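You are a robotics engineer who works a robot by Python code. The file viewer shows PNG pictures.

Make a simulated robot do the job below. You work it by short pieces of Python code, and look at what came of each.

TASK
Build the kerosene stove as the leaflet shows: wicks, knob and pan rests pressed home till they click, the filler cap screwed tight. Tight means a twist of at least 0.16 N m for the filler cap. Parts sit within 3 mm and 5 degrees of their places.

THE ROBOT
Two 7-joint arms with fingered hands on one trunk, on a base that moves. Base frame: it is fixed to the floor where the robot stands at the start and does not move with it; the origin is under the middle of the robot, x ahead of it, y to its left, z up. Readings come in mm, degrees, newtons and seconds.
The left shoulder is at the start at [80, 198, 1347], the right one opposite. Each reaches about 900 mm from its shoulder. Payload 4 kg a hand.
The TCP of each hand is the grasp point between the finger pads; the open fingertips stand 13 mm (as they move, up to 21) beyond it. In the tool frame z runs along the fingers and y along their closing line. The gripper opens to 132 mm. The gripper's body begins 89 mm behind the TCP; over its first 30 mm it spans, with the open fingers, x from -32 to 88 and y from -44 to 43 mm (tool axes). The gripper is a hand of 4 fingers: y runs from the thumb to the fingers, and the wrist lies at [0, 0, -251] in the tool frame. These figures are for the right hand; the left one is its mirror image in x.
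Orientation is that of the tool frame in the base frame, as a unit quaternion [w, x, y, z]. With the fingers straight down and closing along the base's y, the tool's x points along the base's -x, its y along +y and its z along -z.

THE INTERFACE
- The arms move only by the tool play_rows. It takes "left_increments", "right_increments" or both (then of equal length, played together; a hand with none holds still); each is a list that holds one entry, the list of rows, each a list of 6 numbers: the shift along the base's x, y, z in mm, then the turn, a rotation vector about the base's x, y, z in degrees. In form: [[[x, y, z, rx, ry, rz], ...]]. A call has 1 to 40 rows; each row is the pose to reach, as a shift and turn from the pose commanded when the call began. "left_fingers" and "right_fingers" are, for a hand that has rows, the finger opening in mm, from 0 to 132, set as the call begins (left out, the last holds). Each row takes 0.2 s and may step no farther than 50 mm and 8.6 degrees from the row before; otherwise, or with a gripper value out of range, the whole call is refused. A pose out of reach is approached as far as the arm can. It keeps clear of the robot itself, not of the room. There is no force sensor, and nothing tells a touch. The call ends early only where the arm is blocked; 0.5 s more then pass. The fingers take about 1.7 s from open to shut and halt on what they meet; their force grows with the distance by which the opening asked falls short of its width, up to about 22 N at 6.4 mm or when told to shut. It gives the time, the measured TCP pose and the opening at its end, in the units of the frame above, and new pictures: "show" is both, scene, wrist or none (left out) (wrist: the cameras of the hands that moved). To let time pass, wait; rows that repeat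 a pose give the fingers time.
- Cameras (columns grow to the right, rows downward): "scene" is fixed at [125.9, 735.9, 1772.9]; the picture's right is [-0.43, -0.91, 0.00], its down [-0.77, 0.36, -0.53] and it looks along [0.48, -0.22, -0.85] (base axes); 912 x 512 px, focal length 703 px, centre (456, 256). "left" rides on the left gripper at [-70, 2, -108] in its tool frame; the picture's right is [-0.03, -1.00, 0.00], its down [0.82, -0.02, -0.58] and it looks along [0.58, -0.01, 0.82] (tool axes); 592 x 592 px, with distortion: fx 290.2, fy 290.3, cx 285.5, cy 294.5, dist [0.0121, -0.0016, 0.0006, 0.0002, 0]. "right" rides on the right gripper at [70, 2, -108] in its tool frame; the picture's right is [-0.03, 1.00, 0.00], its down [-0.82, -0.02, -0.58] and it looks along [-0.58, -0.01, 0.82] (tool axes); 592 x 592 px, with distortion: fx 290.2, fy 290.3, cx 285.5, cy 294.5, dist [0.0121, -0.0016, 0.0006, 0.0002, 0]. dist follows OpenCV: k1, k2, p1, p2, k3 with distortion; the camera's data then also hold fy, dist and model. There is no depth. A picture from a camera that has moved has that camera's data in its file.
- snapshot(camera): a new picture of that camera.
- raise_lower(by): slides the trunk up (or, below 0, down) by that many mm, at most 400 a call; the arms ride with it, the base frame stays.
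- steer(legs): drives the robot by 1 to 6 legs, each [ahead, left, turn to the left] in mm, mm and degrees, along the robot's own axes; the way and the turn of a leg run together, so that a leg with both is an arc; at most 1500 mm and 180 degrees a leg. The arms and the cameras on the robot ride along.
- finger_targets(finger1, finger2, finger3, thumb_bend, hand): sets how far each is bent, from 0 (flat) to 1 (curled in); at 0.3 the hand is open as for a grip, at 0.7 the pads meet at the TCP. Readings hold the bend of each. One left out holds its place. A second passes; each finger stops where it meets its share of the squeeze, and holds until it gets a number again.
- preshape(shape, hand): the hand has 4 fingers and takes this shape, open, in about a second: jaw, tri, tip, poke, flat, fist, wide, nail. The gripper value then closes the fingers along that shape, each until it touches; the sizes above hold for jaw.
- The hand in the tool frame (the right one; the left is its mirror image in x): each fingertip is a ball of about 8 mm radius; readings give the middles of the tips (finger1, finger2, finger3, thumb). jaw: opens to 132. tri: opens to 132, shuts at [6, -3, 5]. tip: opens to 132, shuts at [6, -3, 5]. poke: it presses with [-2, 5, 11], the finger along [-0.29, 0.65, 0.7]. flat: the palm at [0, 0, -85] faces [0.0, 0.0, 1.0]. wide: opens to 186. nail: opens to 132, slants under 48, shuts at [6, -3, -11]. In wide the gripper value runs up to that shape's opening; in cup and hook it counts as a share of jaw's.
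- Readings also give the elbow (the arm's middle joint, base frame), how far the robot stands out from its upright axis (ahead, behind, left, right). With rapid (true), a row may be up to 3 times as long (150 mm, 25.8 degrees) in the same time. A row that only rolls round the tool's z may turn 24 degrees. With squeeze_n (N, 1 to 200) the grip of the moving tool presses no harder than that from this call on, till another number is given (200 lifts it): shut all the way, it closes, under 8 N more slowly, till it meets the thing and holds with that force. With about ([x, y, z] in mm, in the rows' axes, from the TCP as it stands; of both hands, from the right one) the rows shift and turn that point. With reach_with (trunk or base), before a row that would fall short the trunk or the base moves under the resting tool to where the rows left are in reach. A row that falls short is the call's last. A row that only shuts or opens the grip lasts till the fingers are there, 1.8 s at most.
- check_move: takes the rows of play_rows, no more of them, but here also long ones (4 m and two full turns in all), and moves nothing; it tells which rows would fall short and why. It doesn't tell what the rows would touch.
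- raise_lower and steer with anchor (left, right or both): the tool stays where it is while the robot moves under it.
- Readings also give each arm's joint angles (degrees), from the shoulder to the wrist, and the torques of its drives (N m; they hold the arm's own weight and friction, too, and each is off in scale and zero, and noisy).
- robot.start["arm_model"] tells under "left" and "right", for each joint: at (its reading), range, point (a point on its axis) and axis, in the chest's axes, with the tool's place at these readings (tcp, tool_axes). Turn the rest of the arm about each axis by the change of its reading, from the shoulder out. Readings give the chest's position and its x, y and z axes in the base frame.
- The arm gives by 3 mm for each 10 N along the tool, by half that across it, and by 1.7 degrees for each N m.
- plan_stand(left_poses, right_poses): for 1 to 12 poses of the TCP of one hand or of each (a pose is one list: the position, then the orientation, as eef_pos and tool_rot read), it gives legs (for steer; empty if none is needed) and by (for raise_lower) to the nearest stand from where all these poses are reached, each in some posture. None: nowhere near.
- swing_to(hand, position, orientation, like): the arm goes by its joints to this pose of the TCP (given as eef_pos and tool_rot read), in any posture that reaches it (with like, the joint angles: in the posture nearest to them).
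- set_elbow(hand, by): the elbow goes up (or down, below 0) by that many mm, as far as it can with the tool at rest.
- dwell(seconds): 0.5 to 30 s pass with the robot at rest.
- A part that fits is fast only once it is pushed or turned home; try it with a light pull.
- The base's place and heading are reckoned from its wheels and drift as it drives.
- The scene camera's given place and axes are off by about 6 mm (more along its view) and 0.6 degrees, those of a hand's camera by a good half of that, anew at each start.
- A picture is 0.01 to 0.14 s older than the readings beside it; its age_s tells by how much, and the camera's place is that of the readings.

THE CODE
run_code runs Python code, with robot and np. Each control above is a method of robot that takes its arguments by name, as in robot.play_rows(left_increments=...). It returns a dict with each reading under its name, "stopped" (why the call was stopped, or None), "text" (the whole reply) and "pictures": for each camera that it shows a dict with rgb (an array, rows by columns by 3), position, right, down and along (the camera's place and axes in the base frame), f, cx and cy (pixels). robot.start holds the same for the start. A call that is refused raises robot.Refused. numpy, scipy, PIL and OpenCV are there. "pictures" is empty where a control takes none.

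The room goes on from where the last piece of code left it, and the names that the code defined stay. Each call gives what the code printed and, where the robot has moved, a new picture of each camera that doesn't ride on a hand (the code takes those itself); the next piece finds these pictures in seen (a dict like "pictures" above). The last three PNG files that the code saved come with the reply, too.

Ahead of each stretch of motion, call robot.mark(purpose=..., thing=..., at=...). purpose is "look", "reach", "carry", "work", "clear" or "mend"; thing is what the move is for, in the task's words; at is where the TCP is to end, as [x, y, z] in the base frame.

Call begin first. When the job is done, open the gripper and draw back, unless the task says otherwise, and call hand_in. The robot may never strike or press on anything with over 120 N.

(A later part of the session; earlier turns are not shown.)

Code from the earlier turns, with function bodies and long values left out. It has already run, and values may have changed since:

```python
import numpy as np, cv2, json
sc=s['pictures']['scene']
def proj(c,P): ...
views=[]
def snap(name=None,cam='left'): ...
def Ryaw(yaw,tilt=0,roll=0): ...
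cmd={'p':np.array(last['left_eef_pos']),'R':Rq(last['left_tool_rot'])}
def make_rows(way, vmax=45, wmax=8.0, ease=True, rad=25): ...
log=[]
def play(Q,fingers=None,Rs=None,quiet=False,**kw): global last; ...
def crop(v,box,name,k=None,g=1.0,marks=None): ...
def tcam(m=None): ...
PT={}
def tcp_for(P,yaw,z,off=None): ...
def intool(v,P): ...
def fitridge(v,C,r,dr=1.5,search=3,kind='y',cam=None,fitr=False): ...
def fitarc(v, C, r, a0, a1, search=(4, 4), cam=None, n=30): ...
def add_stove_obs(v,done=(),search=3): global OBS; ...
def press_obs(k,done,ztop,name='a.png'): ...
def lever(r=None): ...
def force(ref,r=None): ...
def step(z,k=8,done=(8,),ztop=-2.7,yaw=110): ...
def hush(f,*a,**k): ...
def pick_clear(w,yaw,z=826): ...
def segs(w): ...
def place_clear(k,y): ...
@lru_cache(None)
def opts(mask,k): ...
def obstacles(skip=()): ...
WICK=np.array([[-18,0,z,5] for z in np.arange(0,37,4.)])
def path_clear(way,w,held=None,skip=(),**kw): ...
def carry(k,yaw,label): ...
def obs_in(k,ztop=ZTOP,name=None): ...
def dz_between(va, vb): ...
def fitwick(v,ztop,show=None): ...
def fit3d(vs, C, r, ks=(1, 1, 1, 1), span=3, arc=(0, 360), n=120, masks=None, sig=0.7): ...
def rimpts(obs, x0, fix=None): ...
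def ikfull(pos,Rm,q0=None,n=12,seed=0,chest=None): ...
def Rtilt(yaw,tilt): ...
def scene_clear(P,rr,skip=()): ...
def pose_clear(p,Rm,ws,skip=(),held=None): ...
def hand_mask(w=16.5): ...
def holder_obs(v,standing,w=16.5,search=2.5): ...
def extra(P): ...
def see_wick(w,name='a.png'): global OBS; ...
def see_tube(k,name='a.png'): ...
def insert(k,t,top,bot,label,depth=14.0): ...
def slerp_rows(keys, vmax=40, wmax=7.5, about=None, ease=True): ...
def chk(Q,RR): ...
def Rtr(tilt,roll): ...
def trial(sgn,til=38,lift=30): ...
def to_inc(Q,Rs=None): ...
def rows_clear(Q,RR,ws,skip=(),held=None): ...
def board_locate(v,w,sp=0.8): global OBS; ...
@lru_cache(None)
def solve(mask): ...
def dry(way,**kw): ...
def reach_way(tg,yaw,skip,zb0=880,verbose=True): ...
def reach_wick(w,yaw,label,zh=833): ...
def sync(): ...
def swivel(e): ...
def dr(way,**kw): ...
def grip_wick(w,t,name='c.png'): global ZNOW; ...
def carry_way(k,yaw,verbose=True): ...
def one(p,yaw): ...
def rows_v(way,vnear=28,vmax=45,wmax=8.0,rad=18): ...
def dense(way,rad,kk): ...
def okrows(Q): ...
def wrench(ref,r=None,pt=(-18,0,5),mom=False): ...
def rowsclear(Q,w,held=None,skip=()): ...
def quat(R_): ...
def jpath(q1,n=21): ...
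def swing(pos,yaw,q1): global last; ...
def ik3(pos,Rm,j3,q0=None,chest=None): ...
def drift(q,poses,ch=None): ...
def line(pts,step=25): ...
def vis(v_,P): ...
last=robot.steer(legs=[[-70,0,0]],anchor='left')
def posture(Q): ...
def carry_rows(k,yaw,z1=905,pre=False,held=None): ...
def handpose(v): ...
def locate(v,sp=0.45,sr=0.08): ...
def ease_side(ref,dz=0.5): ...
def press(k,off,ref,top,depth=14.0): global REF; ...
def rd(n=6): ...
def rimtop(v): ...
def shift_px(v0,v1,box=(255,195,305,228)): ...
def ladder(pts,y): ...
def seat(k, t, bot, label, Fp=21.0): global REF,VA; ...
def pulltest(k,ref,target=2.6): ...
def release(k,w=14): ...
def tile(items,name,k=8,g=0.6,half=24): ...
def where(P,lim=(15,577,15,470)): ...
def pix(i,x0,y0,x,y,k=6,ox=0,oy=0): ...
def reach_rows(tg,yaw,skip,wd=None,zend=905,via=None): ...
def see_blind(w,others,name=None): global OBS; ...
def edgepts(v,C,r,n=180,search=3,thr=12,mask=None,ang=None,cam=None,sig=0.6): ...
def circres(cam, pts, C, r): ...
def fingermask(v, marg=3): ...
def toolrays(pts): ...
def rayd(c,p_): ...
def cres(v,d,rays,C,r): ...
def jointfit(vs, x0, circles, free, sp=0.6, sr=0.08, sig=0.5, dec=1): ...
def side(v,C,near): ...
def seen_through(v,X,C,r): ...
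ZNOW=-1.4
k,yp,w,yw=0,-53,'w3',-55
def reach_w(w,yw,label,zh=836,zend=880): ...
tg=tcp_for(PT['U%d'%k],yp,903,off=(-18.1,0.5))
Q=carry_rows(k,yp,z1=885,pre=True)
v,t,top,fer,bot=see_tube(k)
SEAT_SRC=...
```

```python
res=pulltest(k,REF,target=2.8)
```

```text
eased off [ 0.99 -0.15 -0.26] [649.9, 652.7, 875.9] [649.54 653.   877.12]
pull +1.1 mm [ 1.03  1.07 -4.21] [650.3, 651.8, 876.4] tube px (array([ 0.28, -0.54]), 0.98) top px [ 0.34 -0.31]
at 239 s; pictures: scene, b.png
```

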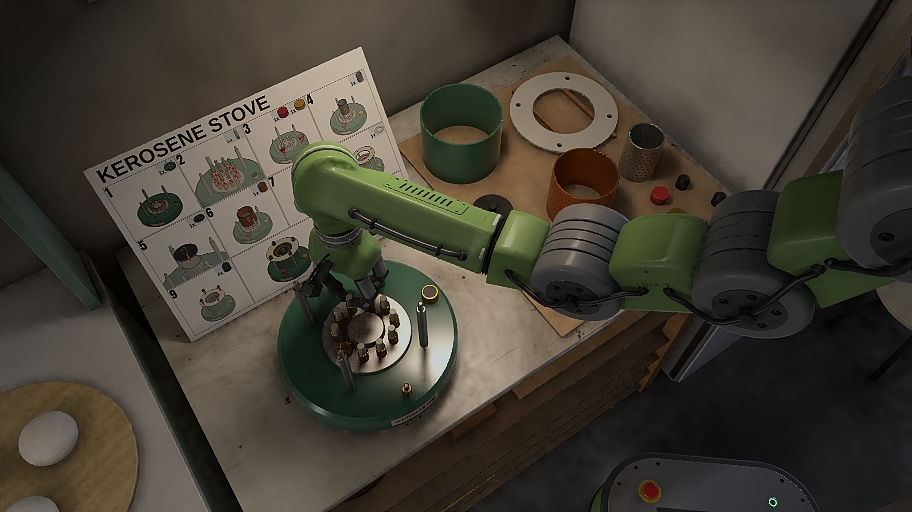

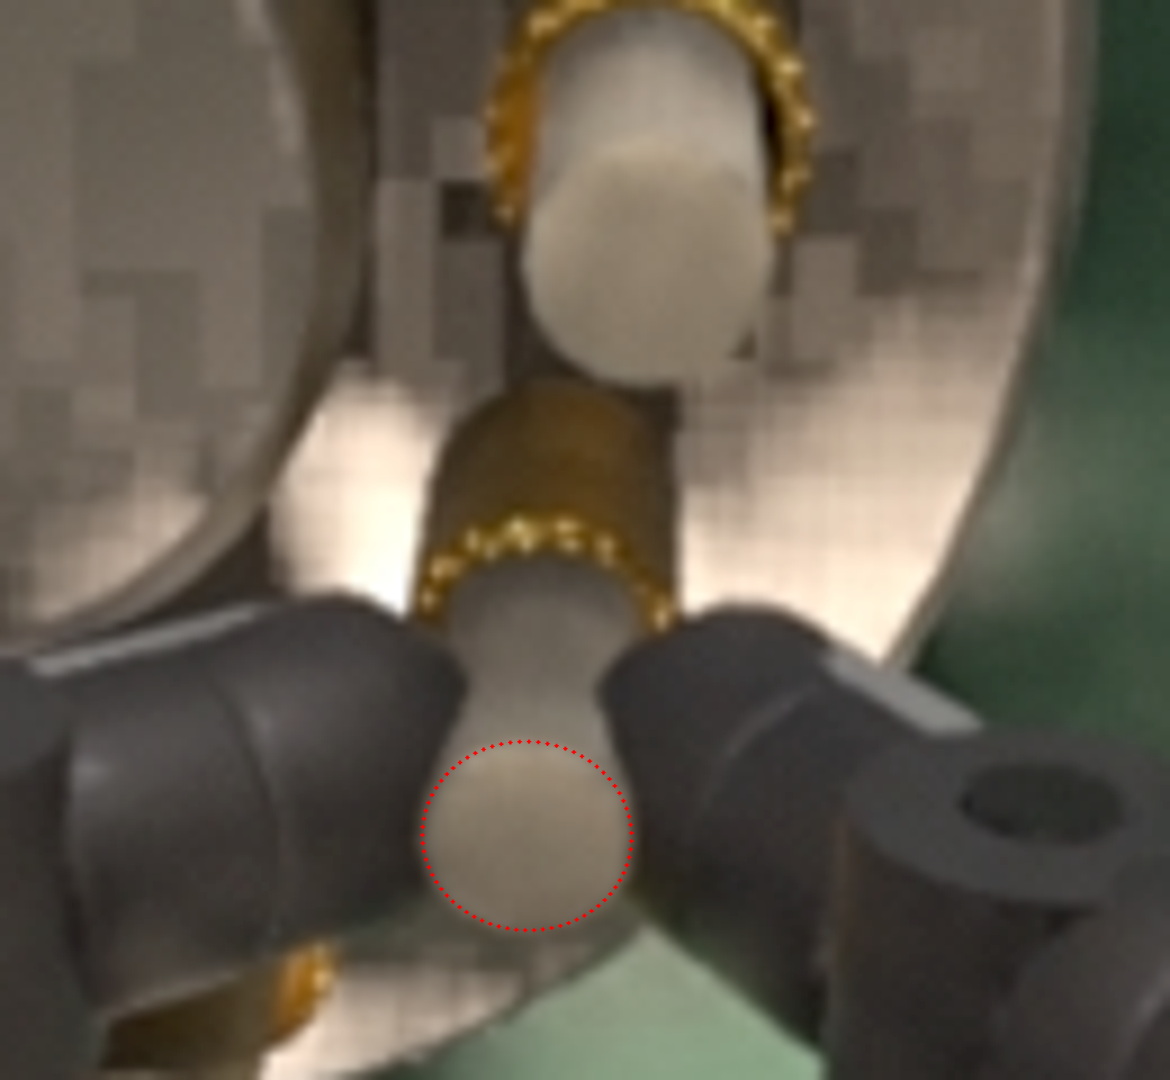

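```python
release(k,17); t=intool(views[-1],PT['U%d'%k]); print(t,last['left_fingertips'])
k,yp,w,yw=3,51,'w2',25
def reach_w(w,yw,label,zh=836,zend=880,dy=0):
    tg=tcp_for(PT[w],yw,zh)-np.array([1.0,.5,0]); p0=cmd['p'].copy(); y0=cmd['yaw']; p1=p0+Ryaw(y0).apply([0,dy,0])
    cmd['p']=p1+[0,0,18]
    try: Q,pc=reach_rows(tg,yw,[w],zend=zend)
    finally: cmd['p']=p0
    Q=np.vstack([ladder(([p1+[0,0,.5]] if abs(dy)>1 else [])+[p1+[0,0,6],p1+[0,0,18]],y0),Q]); assert pc[0][0]>5
    robot.mark(purpose='reach',thing=label,at=list(map(float,tcp_for(PT[w],yw,826))))
    play(np.vstack([Q,Q[-1]])); assert not last['stopped']
print(pose_clear(tcp_for(PT[w],yw,826),Ryaw(yw),[17,-5],skip=[w])[:3])
reach_w(w,yw,'tenth wick',dy=float(np.clip(t[1]-0.3,-2.5,2.5)))
v,t=see_wick(w,'b.png')
```

```text
before opening [ 0.83 -0.08 -1.89] released: wick proud 20.3 resid px 0.1 w 17.1
[-18.24   2.52  18.29] [[-17.9, 17.1, 5.2], [18.0, 15.9, 5.0], [18.1, -16.3, 5.1], [-18.3, -16.6, 4.9]]
[(12.5, 'hw2'), (15.2, 'hw7'), (18.8, 'hw3')]
reach z 980 15 [(12.6, 'P3'), (25.4, 'P0'), (25.6, 'orange'), (31.6, 'P2')] ok zone j1-3 [ 40. -17.  28.] | j4 min 50 j6 max 153 j7 -58..71 | end [ 28. -13.  10. 106. 133. 130.  71.]
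t 245.6 stop None tcp [558.2, 290.5, 836.0] err [ 0.51 -0.77  0.  ] yaw 25.1 zax [ 0.16 -0.2 ] w 17.2 bend [0.65, 0.65, 0.65, 0.65]
   tips [[-17.9, 17.1, 5.2], [18.0, 15.9, 5.0], [18.1, -16.3, 5.1], [-18.3, -16.6, 4.9]] j [28.3, -14.0, 11.5, 105.7, 133.6, 129.5, 70.7] tq [1.21, 7.04, 9.79, 6.39, -0.05, -0.02, 0.07] chest z 1385.4
locate [-0.79 -0.2  -0.27  0.    0.01 -0.07] [('w2', [0.4, 0.2]), ('h0', [-0.8, -0.3]), ('h2', [-0.1, 1.1]), ('h3', [-0.2, 0.0]), ('h4', [0.1, -0.3])] pose-cmd [ 0.85 -0.57  0.72]
wick in tool [-17.42  -1.13   8.01]
at 246 s; pictures: scene, c.png, b.png
```

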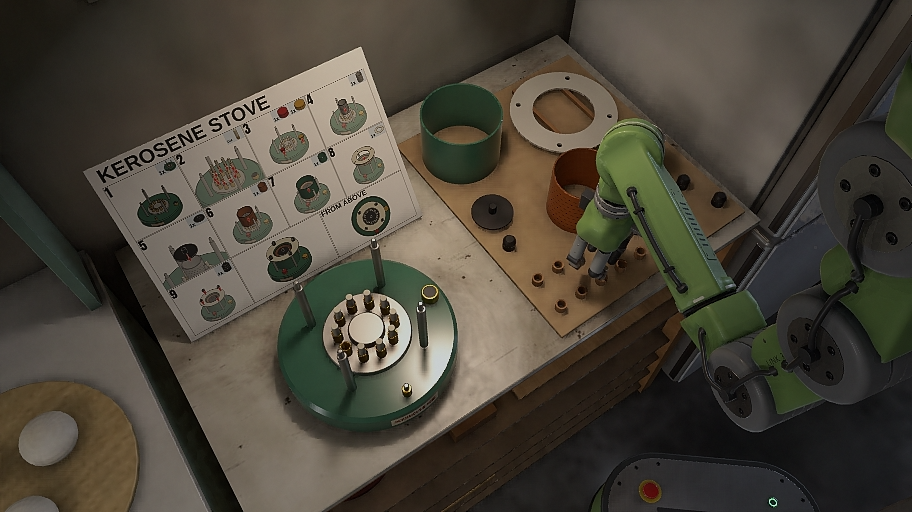

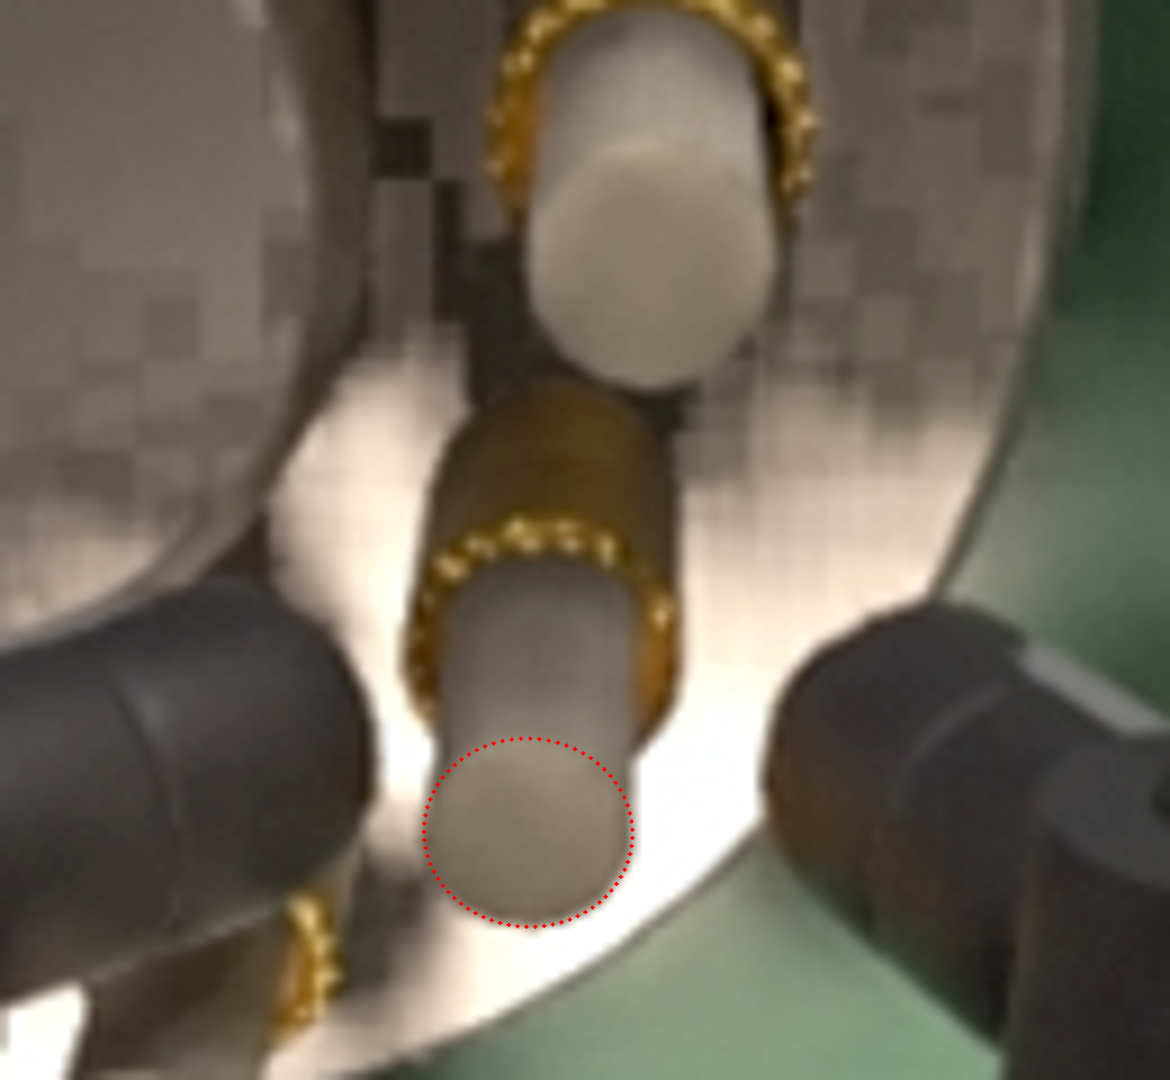

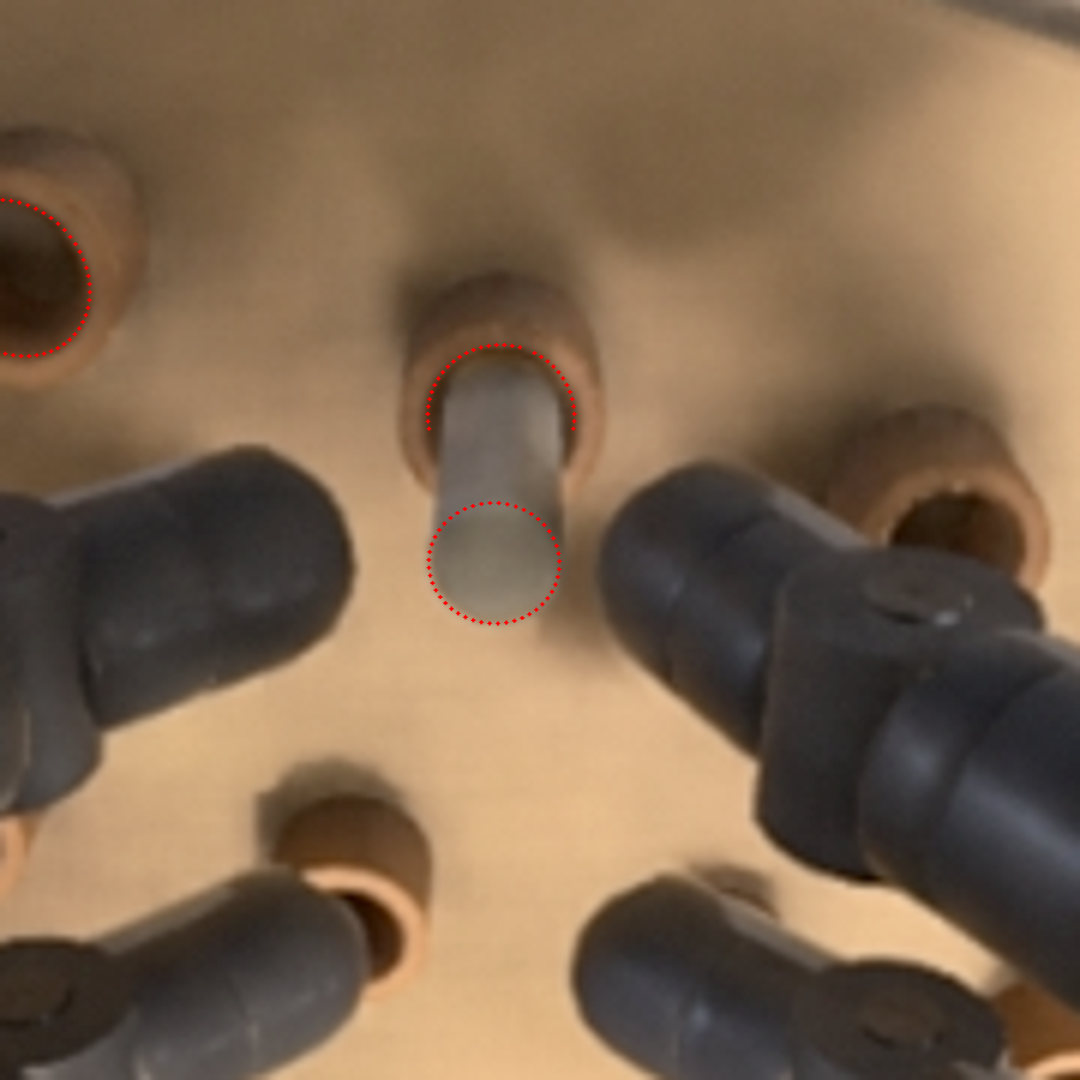

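```python
top=grip_wick(w,t); print(top)
for yy in range(44,58,2):
    print(yy,[pose_clear(tcp_for(PT['U3'],yy,874,off=top[:2]),Ryaw(yy),[ww],skip=['U3'])[:3] for ww in (-5,15)])
```

```text
locate [-0.92 -0.18  0.13 -0.01  0.02 -0.08] [('w2', [0.2, 0.3]), ('h0', [-0.4, -0.3]), ('h2', [-0.0, 1.2]), ('h3', [-0.3, -0.2]), ('h4', [0.1, -0.2])] pose-cmd [0.37 0.03 0.46]
wick in tool [-18.01   1.11  -2.04]
tips [[-18.1, 12.1, 4.7], [17.4, 7.8, 5.4], [17.9, -6.0, 6.0], [-18.6, -11.2, 4.6]] 3.5
foot fit dropped [-15.15   1.13  38.96]
wick top [-18.     0.6   -2.04] fer [-16.93   0.19  27.96] bot [-16.45   0.08  38.96] sc 5 7 6
[-18.     0.6   -2.04]
44 [[(1.3, 'U2'), (6.1, 'P1'), (7.3, 'U1')], [(1.2, 'U1'), (2.0, 'U2'), (6.1, 'P1')]]
46 [[(1.9, 'U2'), (5.1, 'P1'), (8.5, 'U1')], [(2.5, 'U1'), (2.5, 'U2'), (5.1, 'P1')]]
48 [[(2.5, 'U2'), (4.6, 'P1'), (9.8, 'U1')], [(3.0, 'U2'), (3.8, 'U1'), (4.6, 'P1')]]
50 [[(3.1, 'U2'), (4.5, 'P1'), (10.5, 'P0')], [(3.5, 'U2'), (4.5, 'P1'), (5.0, 'U1')]]
52 [[(3.7, 'U2'), (4.5, 'P1'), (9.4, 'P0')], [(3.4, 'P1'), (4.0, 'U2'), (6.4, 'U1')]]
54 [[(3.7, 'P1'), (4.4, 'U2'), (8.1, 'P0')], [(2.0, 'P1'), (4.6, 'U2'), (7.8, 'U1')]]
56 [[(2.6, 'P1'), (4.2, 'U2'), (7.1, 'P0')], [(0.7, 'P1'), (4.2, 'U2'), (7.1, 'P0')]]
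at 248 s; pictures: scene, c.png
```

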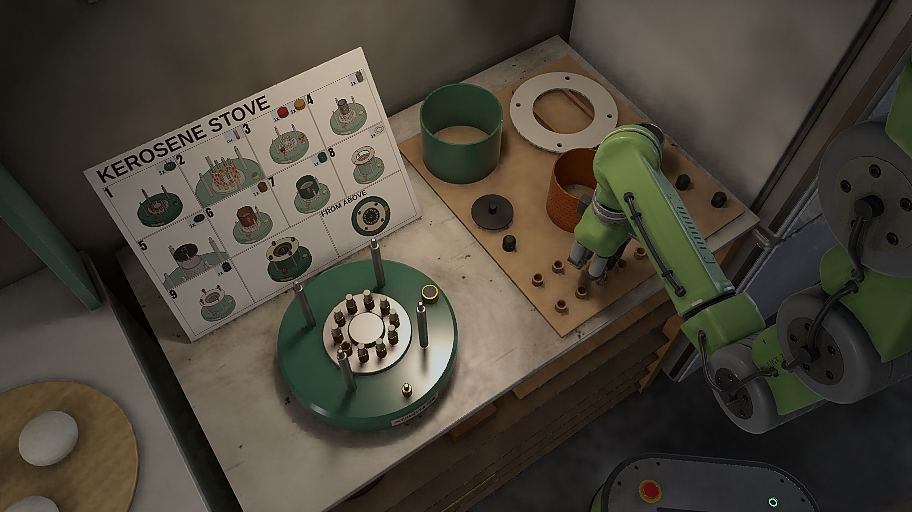

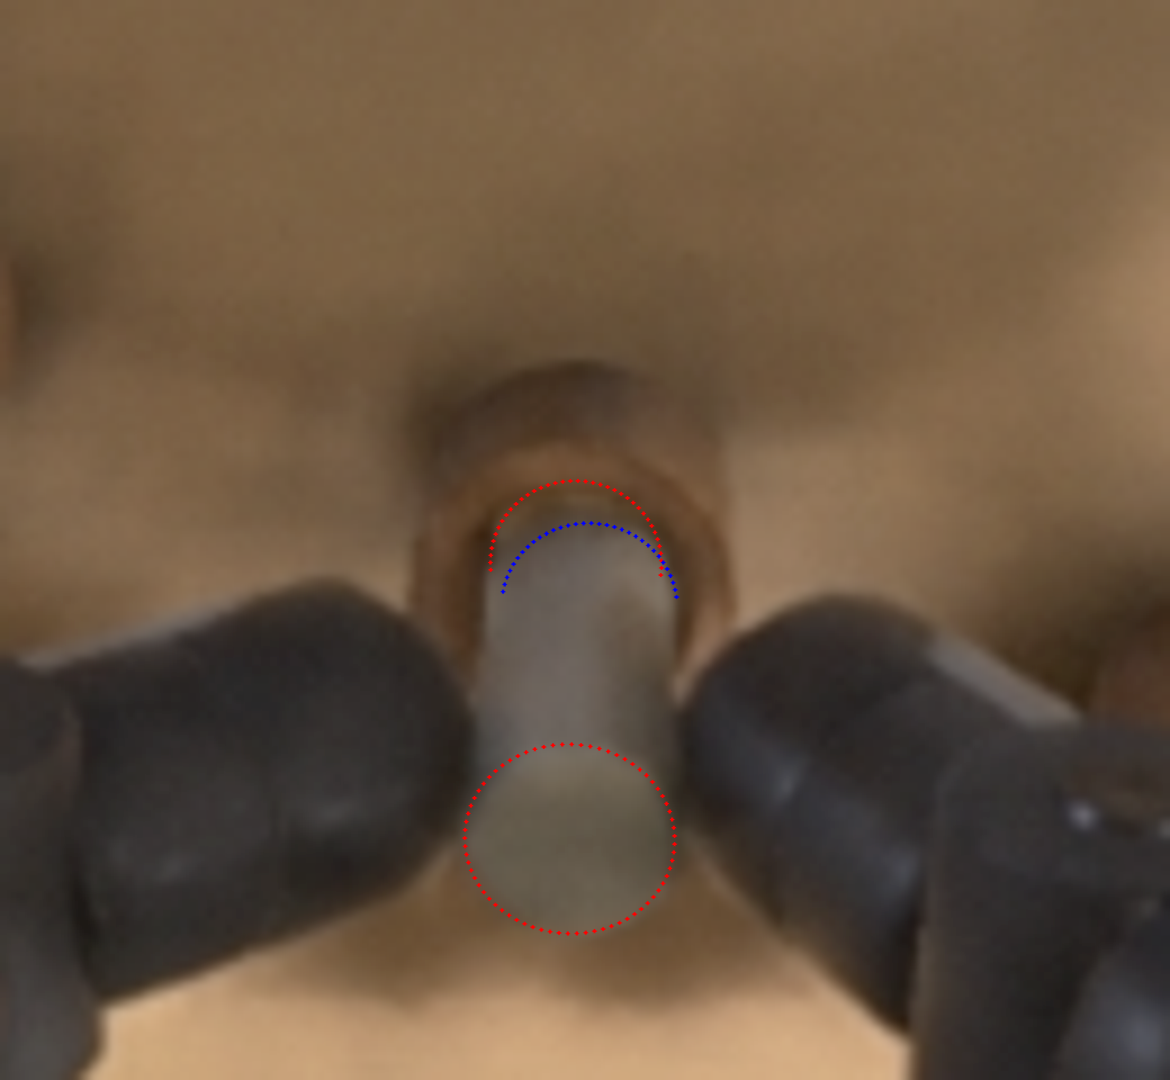

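```python
yp=50; v=snap(); top,fer,bot,m2=fitwick(v,ZNOW); assert -18.8<top[0]<-17.6
tg=tcp_for(PT['U3'],yp,903,off=(-18.1,top[1]))-np.array([1.3,-.3,0]); p0=cmd['p'].copy(); y0=cmd['yaw']
best=None
for zs,mid in ((965,(600,620)),(975,(605,610)),(985,(605,600))):
    way=[(np.r_[p0[:2],880],y0),(np.array([570,370,905.]),y0+5),(np.r_[mid,zs],yp-1),(np.r_[tg[:2],zs-3],yp),(np.r_[tg[:2],935],yp)]
    cmd['p']=p0+[0,0,20]; Q=np.vstack([ladder([p0+[0,0,6],p0+[0,0,20]],y0),make_rows(way,rad=14)[:-1],ladder([np.r_[tg[:2],z] for z in (932,916,906,903)],yp)]); cmd['p']=p0
    pc=rowsclear(Q,-5,WICK,skip=('U3',)); print(zs,len(Q),pc,okrows(Q),posture(Q))
    if pc[0][0]>4.2: best=Q; break
print(best.round(0))
```

```text
foot fit dropped [-15.15   1.13  38.96]
wick top [-18.     0.65  -2.04] fer [-16.96   0.25  27.96] bot [-16.49   0.15  38.96] sc 5 7 6
965 18 [(5.1, 'P1'), (12.2, 'P2'), (14.7, 'P0'), (15.4, 'U4')] ok zone j1-3 [ 33. -16.  20.] | j4 min 64 j6 max 158 j7 28..71 | end [ 82.  30.   8.  64. 135. 127.  44.]
[[558. 293. 832.  25.]
 [558. 293. 846.  25.]
 [558. 293. 866.  25.]
 [562. 317. 888.  27.]
 [568. 357. 901.  29.]
 [573. 398. 912.  32.]
 [578. 440. 922.  35.]
 [583. 481. 932.  38.]
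 [588. 523. 942.  42.]
 [593. 564. 952.  45.]
 [598. 606. 962.  48.]
 [596. 648. 964.  49.]
 [590. 691. 963.  50.]
 [587. 711. 948.  50.]
 [587. 711. 932.  50.]
 [587. 711. 916.  50.]
 [587. 711. 906.  50.]
 [587. 711. 903.  50.]]
at 248 s; pictures: scene
```

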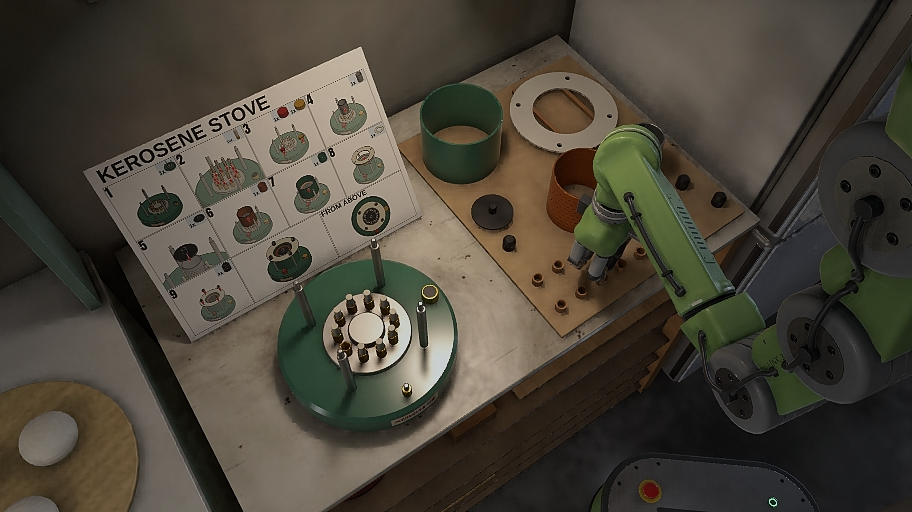

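```python
robot.mark(purpose='carry',thing='tenth wick to its tube',at=[float(tg[0]),float(tg[1]),875.])
play(np.vstack([ladder([p0],y0),best,best[-1]])); assert not last['stopped']
v,t,top,fer,bot=see_tube(k); print([(j,intool(v,PT['U%d'%j])) for j in (1,2,4)],intool(v,PT['P1']),last['left_fingertips']); crop(v,(0,0,592,592),'b.png',2,0.7)
```

```text
t 252.8 stop None tcp [586.9, 711.3, 901.8] err [-0.25  0.08 -1.2 ] yaw 49.8 zax [-0.05  0.1 ] w 2.6 bend [0.68, 0.71, 0.71, 0.69]
   tips [[-17.6, 10.7, 5.6], [17.7, 7.2, 3.8], [18.4, -5.4, 4.0], [-18.3, -9.7, 4.9]] j [82.1, 28.7, 9.5, 63.5, 134.8, 127.1, 43.3] tq [0.89, 20.54, 15.39, 7.21, -0.21, 0.07, 0.05] chest z 1385.2
locate [ 0.16 -0.93 -0.14 -0.01 -0.    0.01] [('U3', [-0.1, -0.1])] pose-cmd [ 1.17 -1.51 -0.96]
wick top [-17.74   1.08  -2.04] fer [-17.67   1.27  27.96] bot [-17.36   1.36  38.96] sc 11 8 10
tube in tool [-17.06   0.08  43.9 ]
[(1, array([ 8.15, 42.26, 43.82])), (2, array([ 2.4 , 17.08, 43.87])), (4, array([-42.81,  -2.22,  43.93]))] [-39.3  -46.31 -51.7 ] [[-17.6, 10.7, 5.6], [17.7, 7.2, 3.8], [18.4, -5.4, 4.0], [-18.3, -9.7, 4.9]]
at 253 s; pictures: scene, a.png, b.png
```

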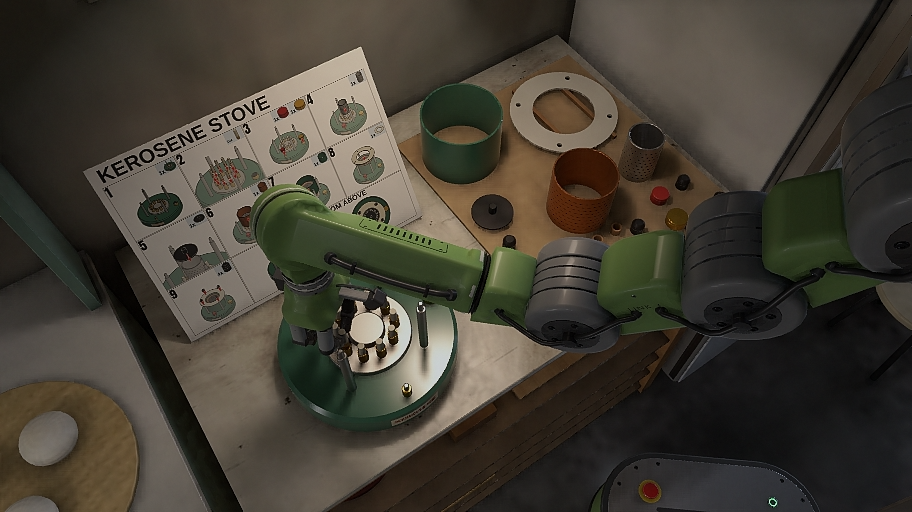

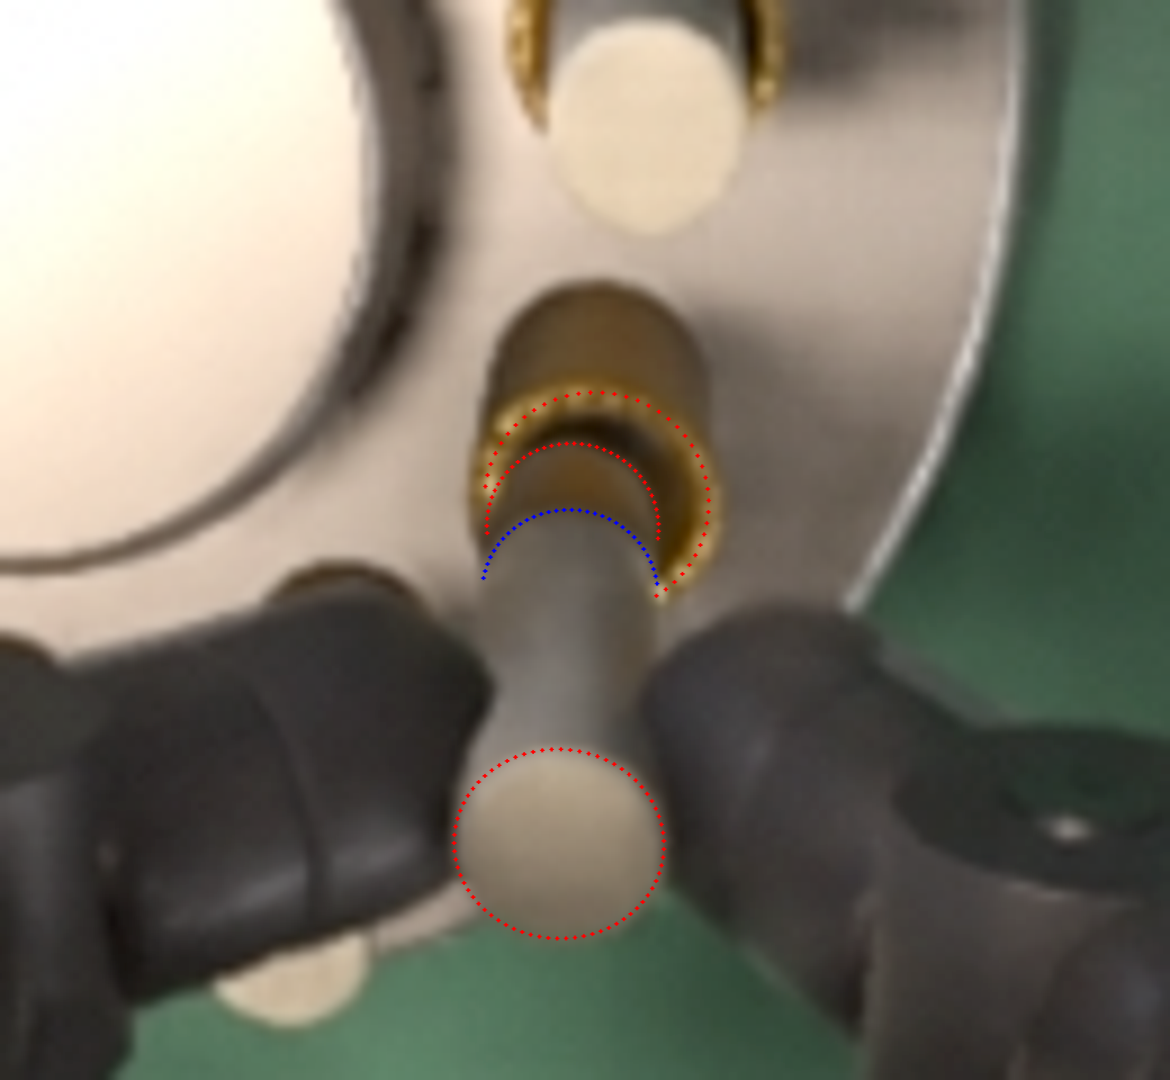

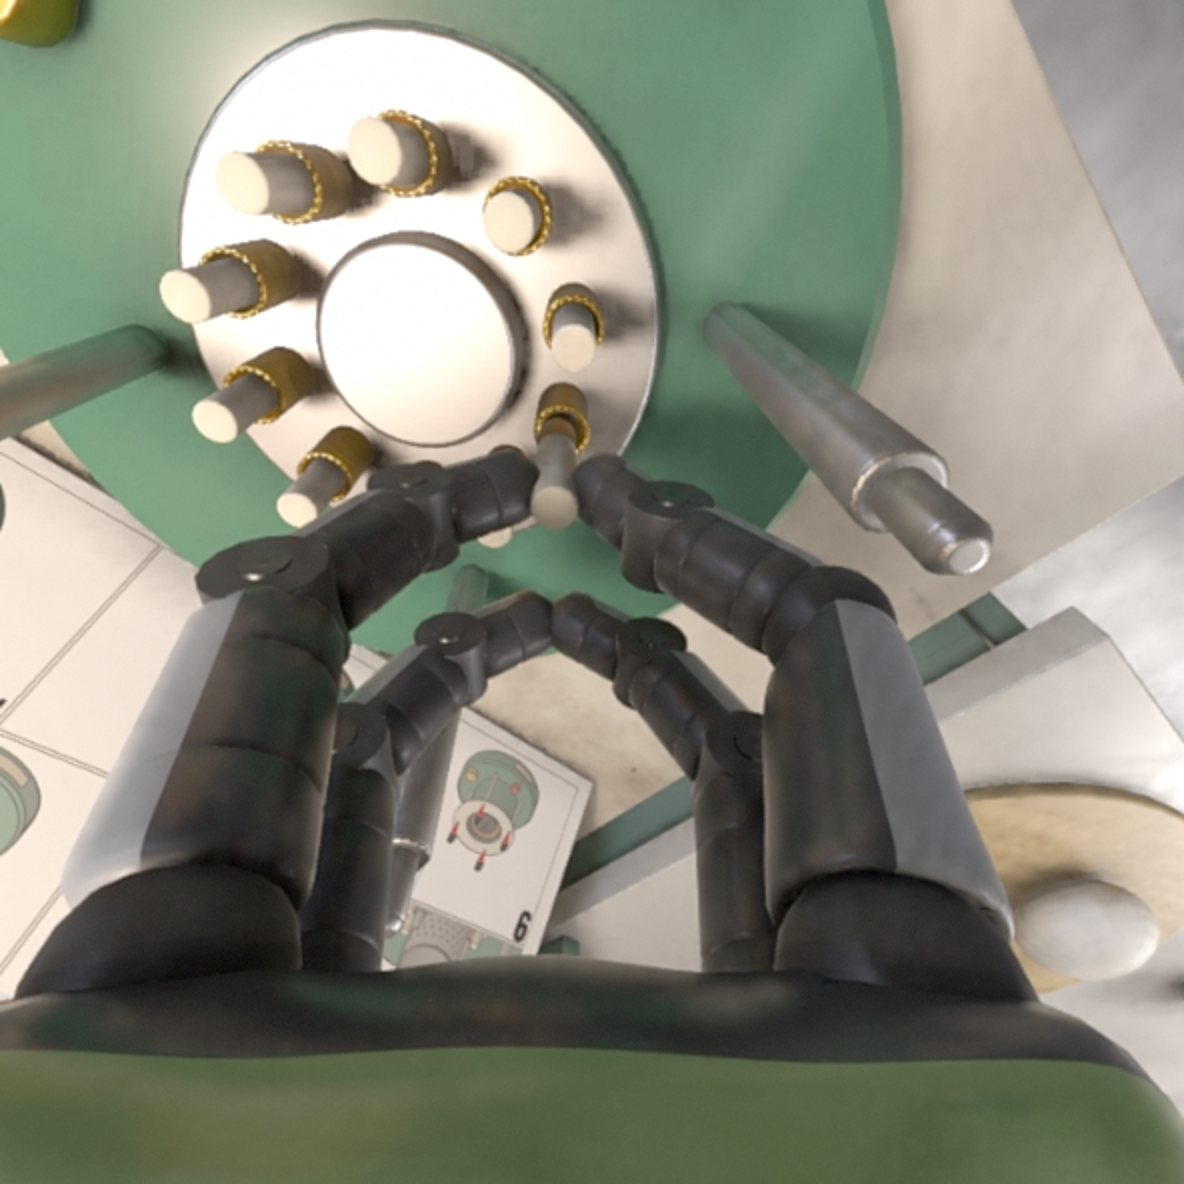

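```python
res=seat(k,t,bot,'tenth wick')
if res and res[0][2]>-2.2: res=pulltest(k,REF,target=3.0)
print(last['left_fingertips'],intool(views[-1],PT['U2']),intool(views[-1],PT['U3']),intool(views[-1],PT['P1']))
```

```text
in: top [-17.76   1.02  -2.04] tube [-18.17   2.01  22.71] [585.8, 711.0, 880.5] [586.23 712.57 881.4 ]
pressed [-1.01 -1.13 17.31] [587.1, 712.4, 873.4]
topped up [ 0.78 -1.31 21.25]
eased off [-0.32 -0.94  1.21] [587.9, 711.1, 875.5] [586.36 712.21 875.31]
pull +1.6 mm [-1.43 -0.8  -2.12] [588.0, 711.0, 875.8] tube px (array([ 0.14, -0.17]), 1.0) top px [ 0.16 -0.1 ]
eased off [-1.43 -0.8  -2.12] [588.0, 711.0, 875.8] [586.68 712.09 876.9 ]
pull +0.4 mm [ 1.17 -0.42 -2.29] [588.1, 711.1, 875.9] tube px (array([ 0.02, -0.4 ]), 1.0) top px [ 0.   -0.53]
[[-17.9, 10.6, 5.0], [18.3, 5.1, 3.5], [17.4, -4.3, 3.7], [-18.2, -9.8, 4.5]] [ 0.53 17.23 17.54] [-18.9    0.2   17.58] [-41.09 -46.22 -78.02]
at 259 s; pictures: scene, b.png
```

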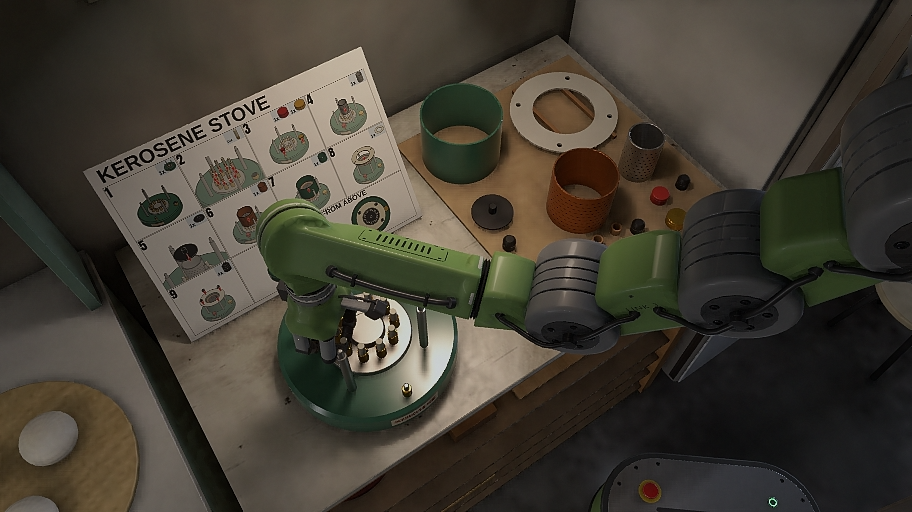

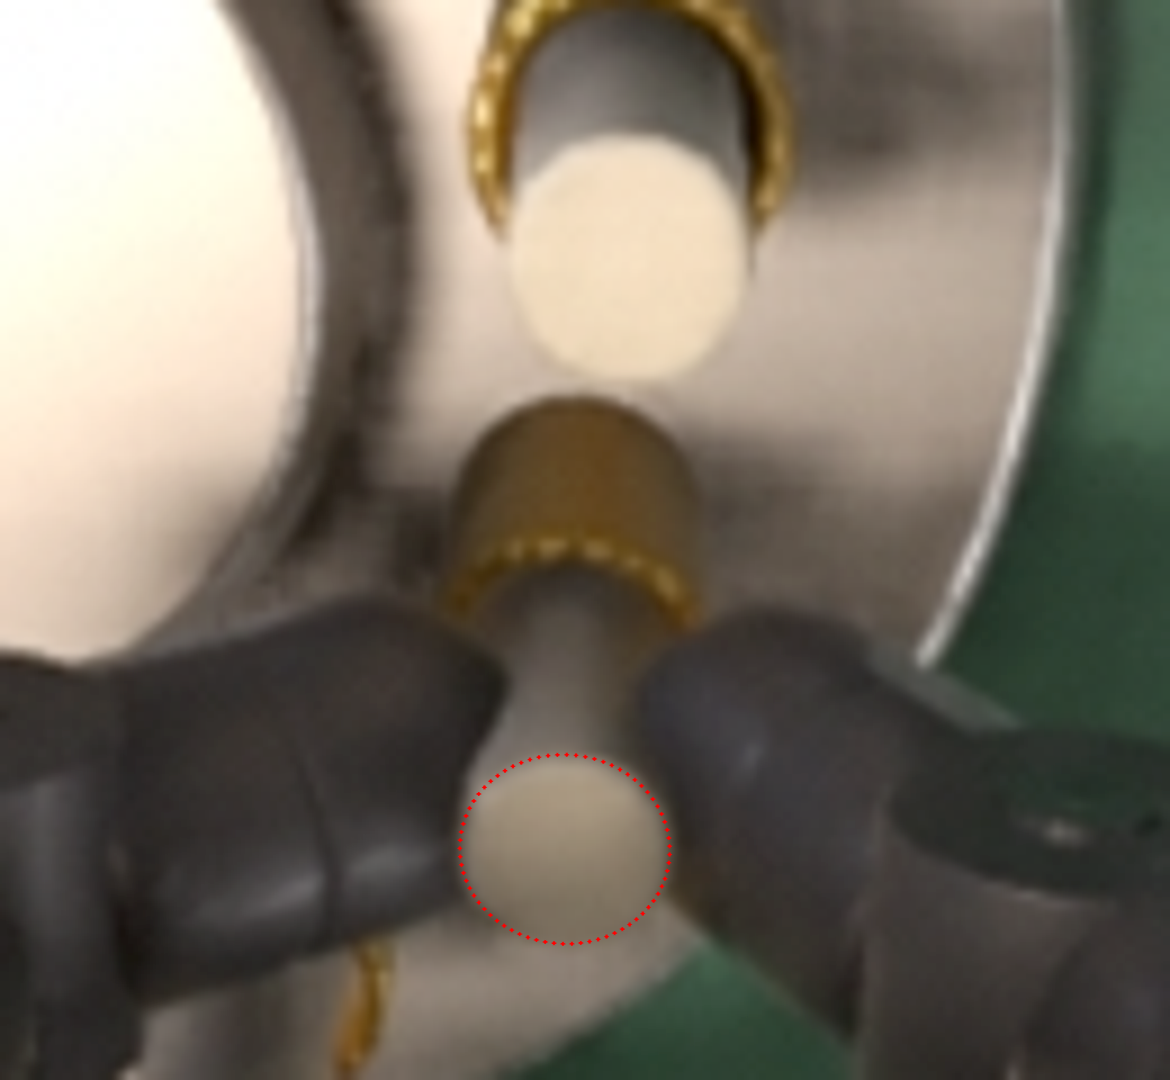

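```python
release(k,15); print(intool(views[-1],PT['U3']),last['left_fingertips'])
for i in range(22,31):
    vv=views[i]; top_,_,_=fitarc(vv,[-18,0.3,-1.8],4.75,0,359,(4,6)); 
    try: s=shift_px(views[26],vv)
    except Exception as e: s=None
    print(i,vv['tcp'],vv['j'][1:3],s,proj(tcam(),top_)[0].round(2),intool(vv,PT['U8']))
print([(i,log[i]['left_eef_pos'],wrench(log[16],log[i]).tolist(),wrench(log[30],log[i]).tolist()) for i in range(25,31)])
```

```text
before opening [ 1.09 -0.19 -1.31] released: wick proud 22.1 resid px 2.2 w 14.0
[-18.87   0.22  17.48] [[-17.5, 15.1, 5.7], [18.0, 15.2, 5.2], [17.6, -14.6, 5.3], [-18.1, -15.4, 5.1]]
22 [607.9 639.2 874.5] [3.0, 47.4] (array([-0.37, -0.18]), 1.0) [276.78 253.57] [-18.62   0.86  16.62]
23 [608.1 640.2 873.9] [3.2, 47.1] (array([0.02, 0.07]), 1.0) [277.07 253.95] [-18.67   0.72  16.11]
24 [608.1 640.3 873.4] [3.4, 46.7] (array([0.4 , 0.35]), 1.0) [277.23 254.55] [-18.72   0.63  15.54]
25 [607.6 639.1 872.4] [3.6, 46.4] (array([0.41, 0.59]), 1.0) [276.95 254.82] [-18.79   0.62  15.08]
26 [607.3 639.4 874.2] [3.0, 47.4] (array([ 0.  , -0.02]), 1.0) [277.46 253.72] [-18.69   0.7   16.34]
27 [607.4 639.4 874.4] [3.0, 47.4] (array([-0.21, -0.23]), 1.0) [277.37 253.58] [-18.69   0.76  16.56]
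28 [607.3 639.3 874.6] [2.8, 47.6] (array([-0.16, -0.43]), 1.0) [277.37 253.4 ] [-18.65   0.78  16.71]
29 [607.2 640.1 875.1] [2.7, 47.7] (array([-0.26, -0.55]), 1.0) [277.37 253.01] [-18.66   0.8   16.98]
30 [607.7 639.2 876.3] [2.8, 47.7] (array([-0.58, -0.8 ]), 0.99) [276.72 252.53] [-18.45   0.92  18.  ]
[(25, [607.6, 639.1, 872.4], [1.12, 3.33, 23.31], [0.71, 3.49, 23.42]), (26, [607.3, 639.4, 874.2], [-0.42, -1.01, 4.23], [-0.82, -0.84, 4.34]), (27, [607.4, 639.4, 874.4], [0.66, 0.15, 2.48], [0.25, 0.32, 2.6]), (28, [607.3, 639.3, 874.6], [0.02, -0.75, 0.02], [-0.39, -0.58, 0.14]), (29, [607.2, 640.1, 875.1], [-0.06, -0.84, -2.36], [-0.46, -0.66, -2.24]), (30, [607.7, 639.2, 876.3], [0.4, -0.17, -0.12], [0.0, 0.0, 0.0])]
at 261 s; pictures: scene, c.png
```

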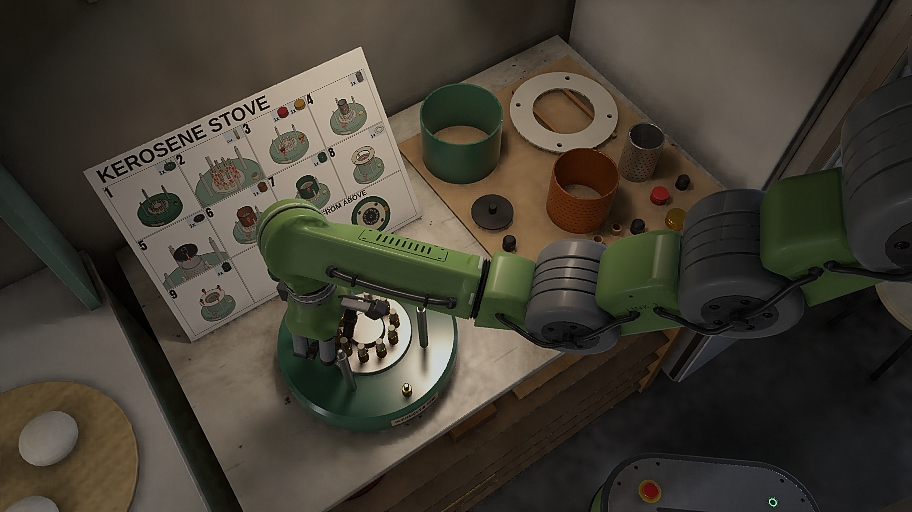

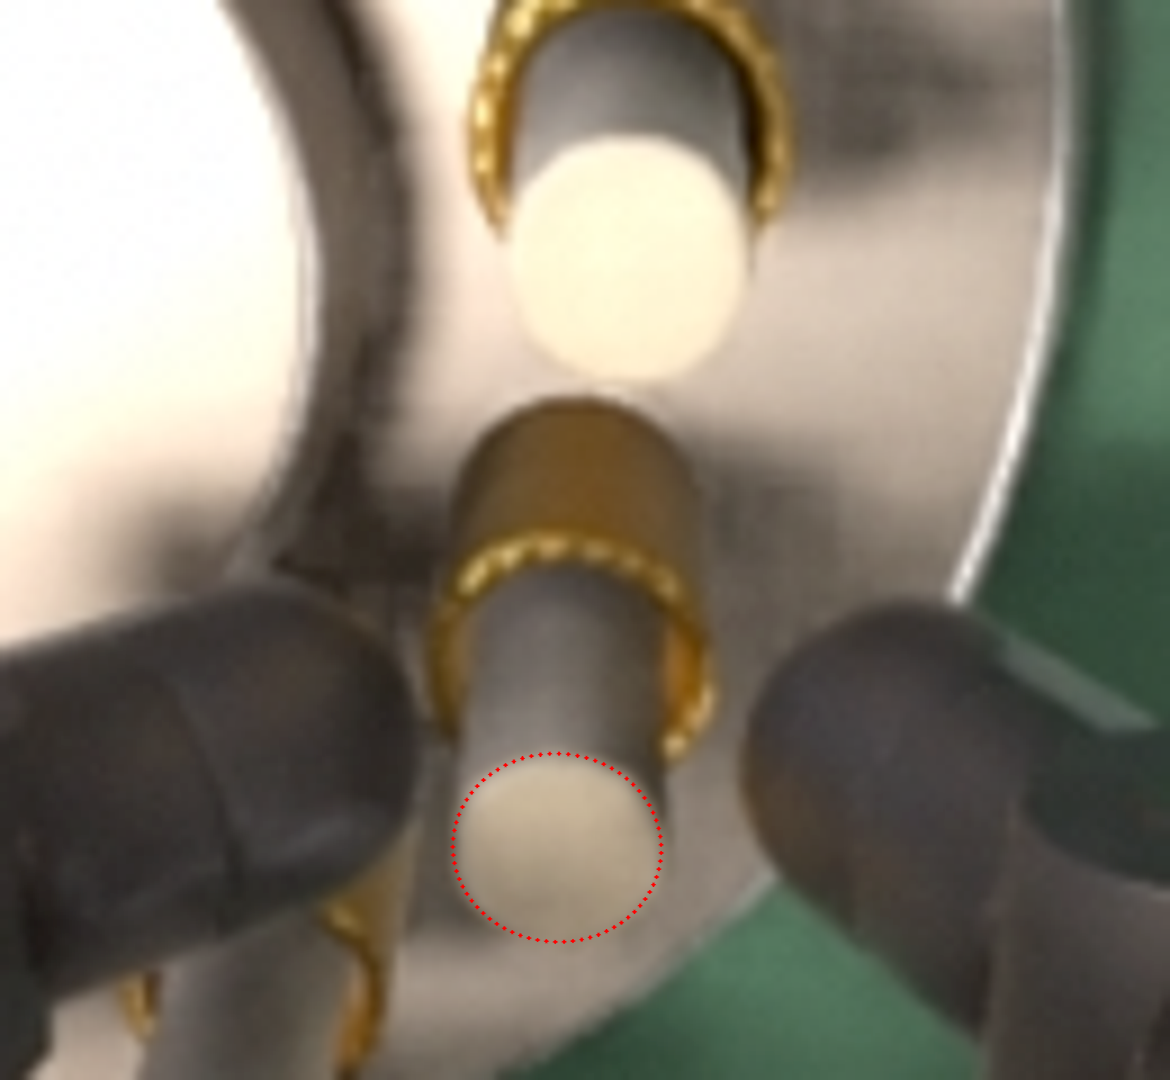

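```python
crop(sc,(225,75,385,185),'a.png',8,0.8)
KN=np.array([641,104,795.]); CP=np.array([587,104,793.])
print('knob',where(KN)); print('cap',where(CP)); print('spindle',where(PT['spindle'])); print('neck',where(PT['neck']))
```

```text
knob [(81, [421, 341], 224), (82, [428, 345], 217), (83, [429, 343], 216), (84, [408, 316], 239), (95, [561, 133], 230), (119, [494, 230], 190), (120, [498, 232], 186), (121, [462, 208], 216), (129, [271, 407], 265), (130, [270, 413], 259), (131, [269, 412], 259)]
cap [(68, [253, 464], 357), (81, [342, 346], 213), (82, [345, 351], 206), (83, [345, 349], 204), (84, [336, 322], 229), (92, [548, 250], 223), (93, [554, 254], 218), (94, [557, 254], 216), (95, [512, 228], 242), (119, [433, 306], 205), (120, [435, 309], 202), (121, [413, 278], 229), (129, [216, 380], 245), (130, [213, 386], 240), (131, [212, 385], 239)]
spindle [(5, [293, 382], 318), (6, [440, 303], 231), (7, [445, 309], 222), (8, [463, 332], 207), (9, [466, 335], 206), (10, [467, 337], 204), (11, [468, 338], 203), (12, [469, 339], 203), (13, [463, 331], 207), (14, [448, 311], 221), (15, [464, 333], 208), (16, [465, 335], 206), (17, [465, 335], 205), (18, [466, 336], 205), (19, [466, 337], 204), (20, [467, 337], 204), (21, [467, 338], 204), (22, [467, 338], 204), (23, [468, 339], 203), (24, [469, 340], 203), (25, [470, 340], 202), (26, [468, 338], 204), (27, [467, 337], 204), (28, [467, 337], 204), (29, [466, 337], 205), (30, [465, 336], 205), (32, [485, 138], 185), (33, [523, 145], 164), (34, [535, 147], 159), (35, [531, 146], 161), (36, [526, 146], 163), (38, [388, 279], 193), (39, [398, 301], 176), (40, [405, 309], 169), (41, [402, 306], 171), (42, [400, 304], 173), (44, [552, 200], 218), (48, [550, 199], 218), (71, [147, 81], 165), (72, [123, 86], 144), (73, [110, 89], 137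), (74, [116, 91], 139), (75, [117, 91], 139), (76, [118, 93], 139), (77, [118, 79], 139), (78, [116, 77], 139), (79, [121, 80], 142), (85, [180, 262], 185), (86, [168, 283], 166), (87, [162, 292], 160), (88, [165, 288], 162), (89, [169, 285], 164), (96, [103, 297], 224), (97, [85, 321], 205), (98, [77, 331], 203), (99, [78, 331], 203), (100, [83, 326], 205), (101, [83, 321], 207), (102, [105, 298], 222), (103, [85, 319], 207), (104, [78, 329], 202), (105, [88, 318], 208), (106, [109, 293], 226), (107, [80, 326], 204), (108, [77, 330], 203), (109, [76, 332], 202), (110, [82, 325], 205), (111, [83, 324], 205), (112, [82, 324], 205), (113, [84, 321], 208), (114, [109, 294], 226), (115, [86, 320], 207), (116, [82, 325], 205), (117, [82, 325], 205), (118, [82, 325], 205), (122, [31, 241], 223)]
neck [(0, [150, 280], 348), (1, [149, 279], 349), (2, [155, 387], 292), (3, [85, 469], 259), (5, [189, 273], 255), (6, [341, 66], 178), (7, [342, 57], 168), (8, [353, 52], 146), (9, [355, 50], 143), (10, [355, 49], 142), (11, [355, 49], 141), (12, [356, 49], 141), (13, [353, 50], 147), (14, [345, 56], 166), (15, [353, 53], 146), (16, [354, 53], 144), (17, [353, 50], 143), (18, [354, 50], 142), (19, [354, 50], 142), (20, [354, 50], 142), (21, [354, 50], 142), (22, [355, 50], 142), (23, [355, 50], 141), (24, [356, 49], 140), (25, [356, 49], 140), (26, [355, 50], 141), (27, [355, 50], 142), (28, [354, 50], 142), (29, [354, 50], 142), (30, [353, 51], 143), (31, [383, 465], 244), (32, [164, 116], 177), (33, [144, 119], 152), (34, [138, 118], 147), (35, [140, 119], 149), (36, [143, 120], 151), (54, [233, 398], 156), (55, [221, 466], 140), (56, [221, 465], 140), (57, [226, 444], 143), (58, [46, 466], 251), (71, [142, 323], 243), (72, [129, 347], 229), (73, [121, 360], 224), (74, [126, 356],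 226), (75, [126, 355], 227), (76, [127, 355], 227), (77, [127, 351], 224), (78, [126, 350], 224), (79, [128, 348], 226), (85, [399, 313], 229), (86, [411, 335], 213), (87, [415, 344], 207), (88, [414, 339], 209), (89, [413, 336], 212), (96, [291, 375], 262), (97, [294, 400], 246), (98, [292, 409], 244), (99, [293, 410], 244), (100, [294, 403], 246), (101, [292, 399], 247), (102, [292, 376], 261), (103, [293, 398], 247), (104, [293, 407], 243), (105, [293, 397], 248), (106, [293, 371], 264), (107, [292, 405], 245), (108, [292, 409], 243), (109, [292, 411], 243), (110, [293, 403], 246), (111, [293, 402], 246), (112, [293, 402], 246), (113, [292, 399], 248), (114, [292, 372], 264), (115, [293, 398], 248), (116, [293, 403], 245), (117, [293, 403], 246), (118, [294, 403], 245), (122, [233, 363], 252), (123, [236, 385], 236), (124, [236, 390], 234), (125, [236, 389], 234), (126, [236, 389], 234), (127, [235, 389], 235), (128, [235, 390], 234), (132, [158, 307], 228), (133, [140, 327], 211), (134, [135, 331], 209), (135, [136, 331], 209), (136, [136, 331], 209), (137, [136, 331], 210), (138, [136, 331], 210)]
at 261 s; pictures: a.png
```

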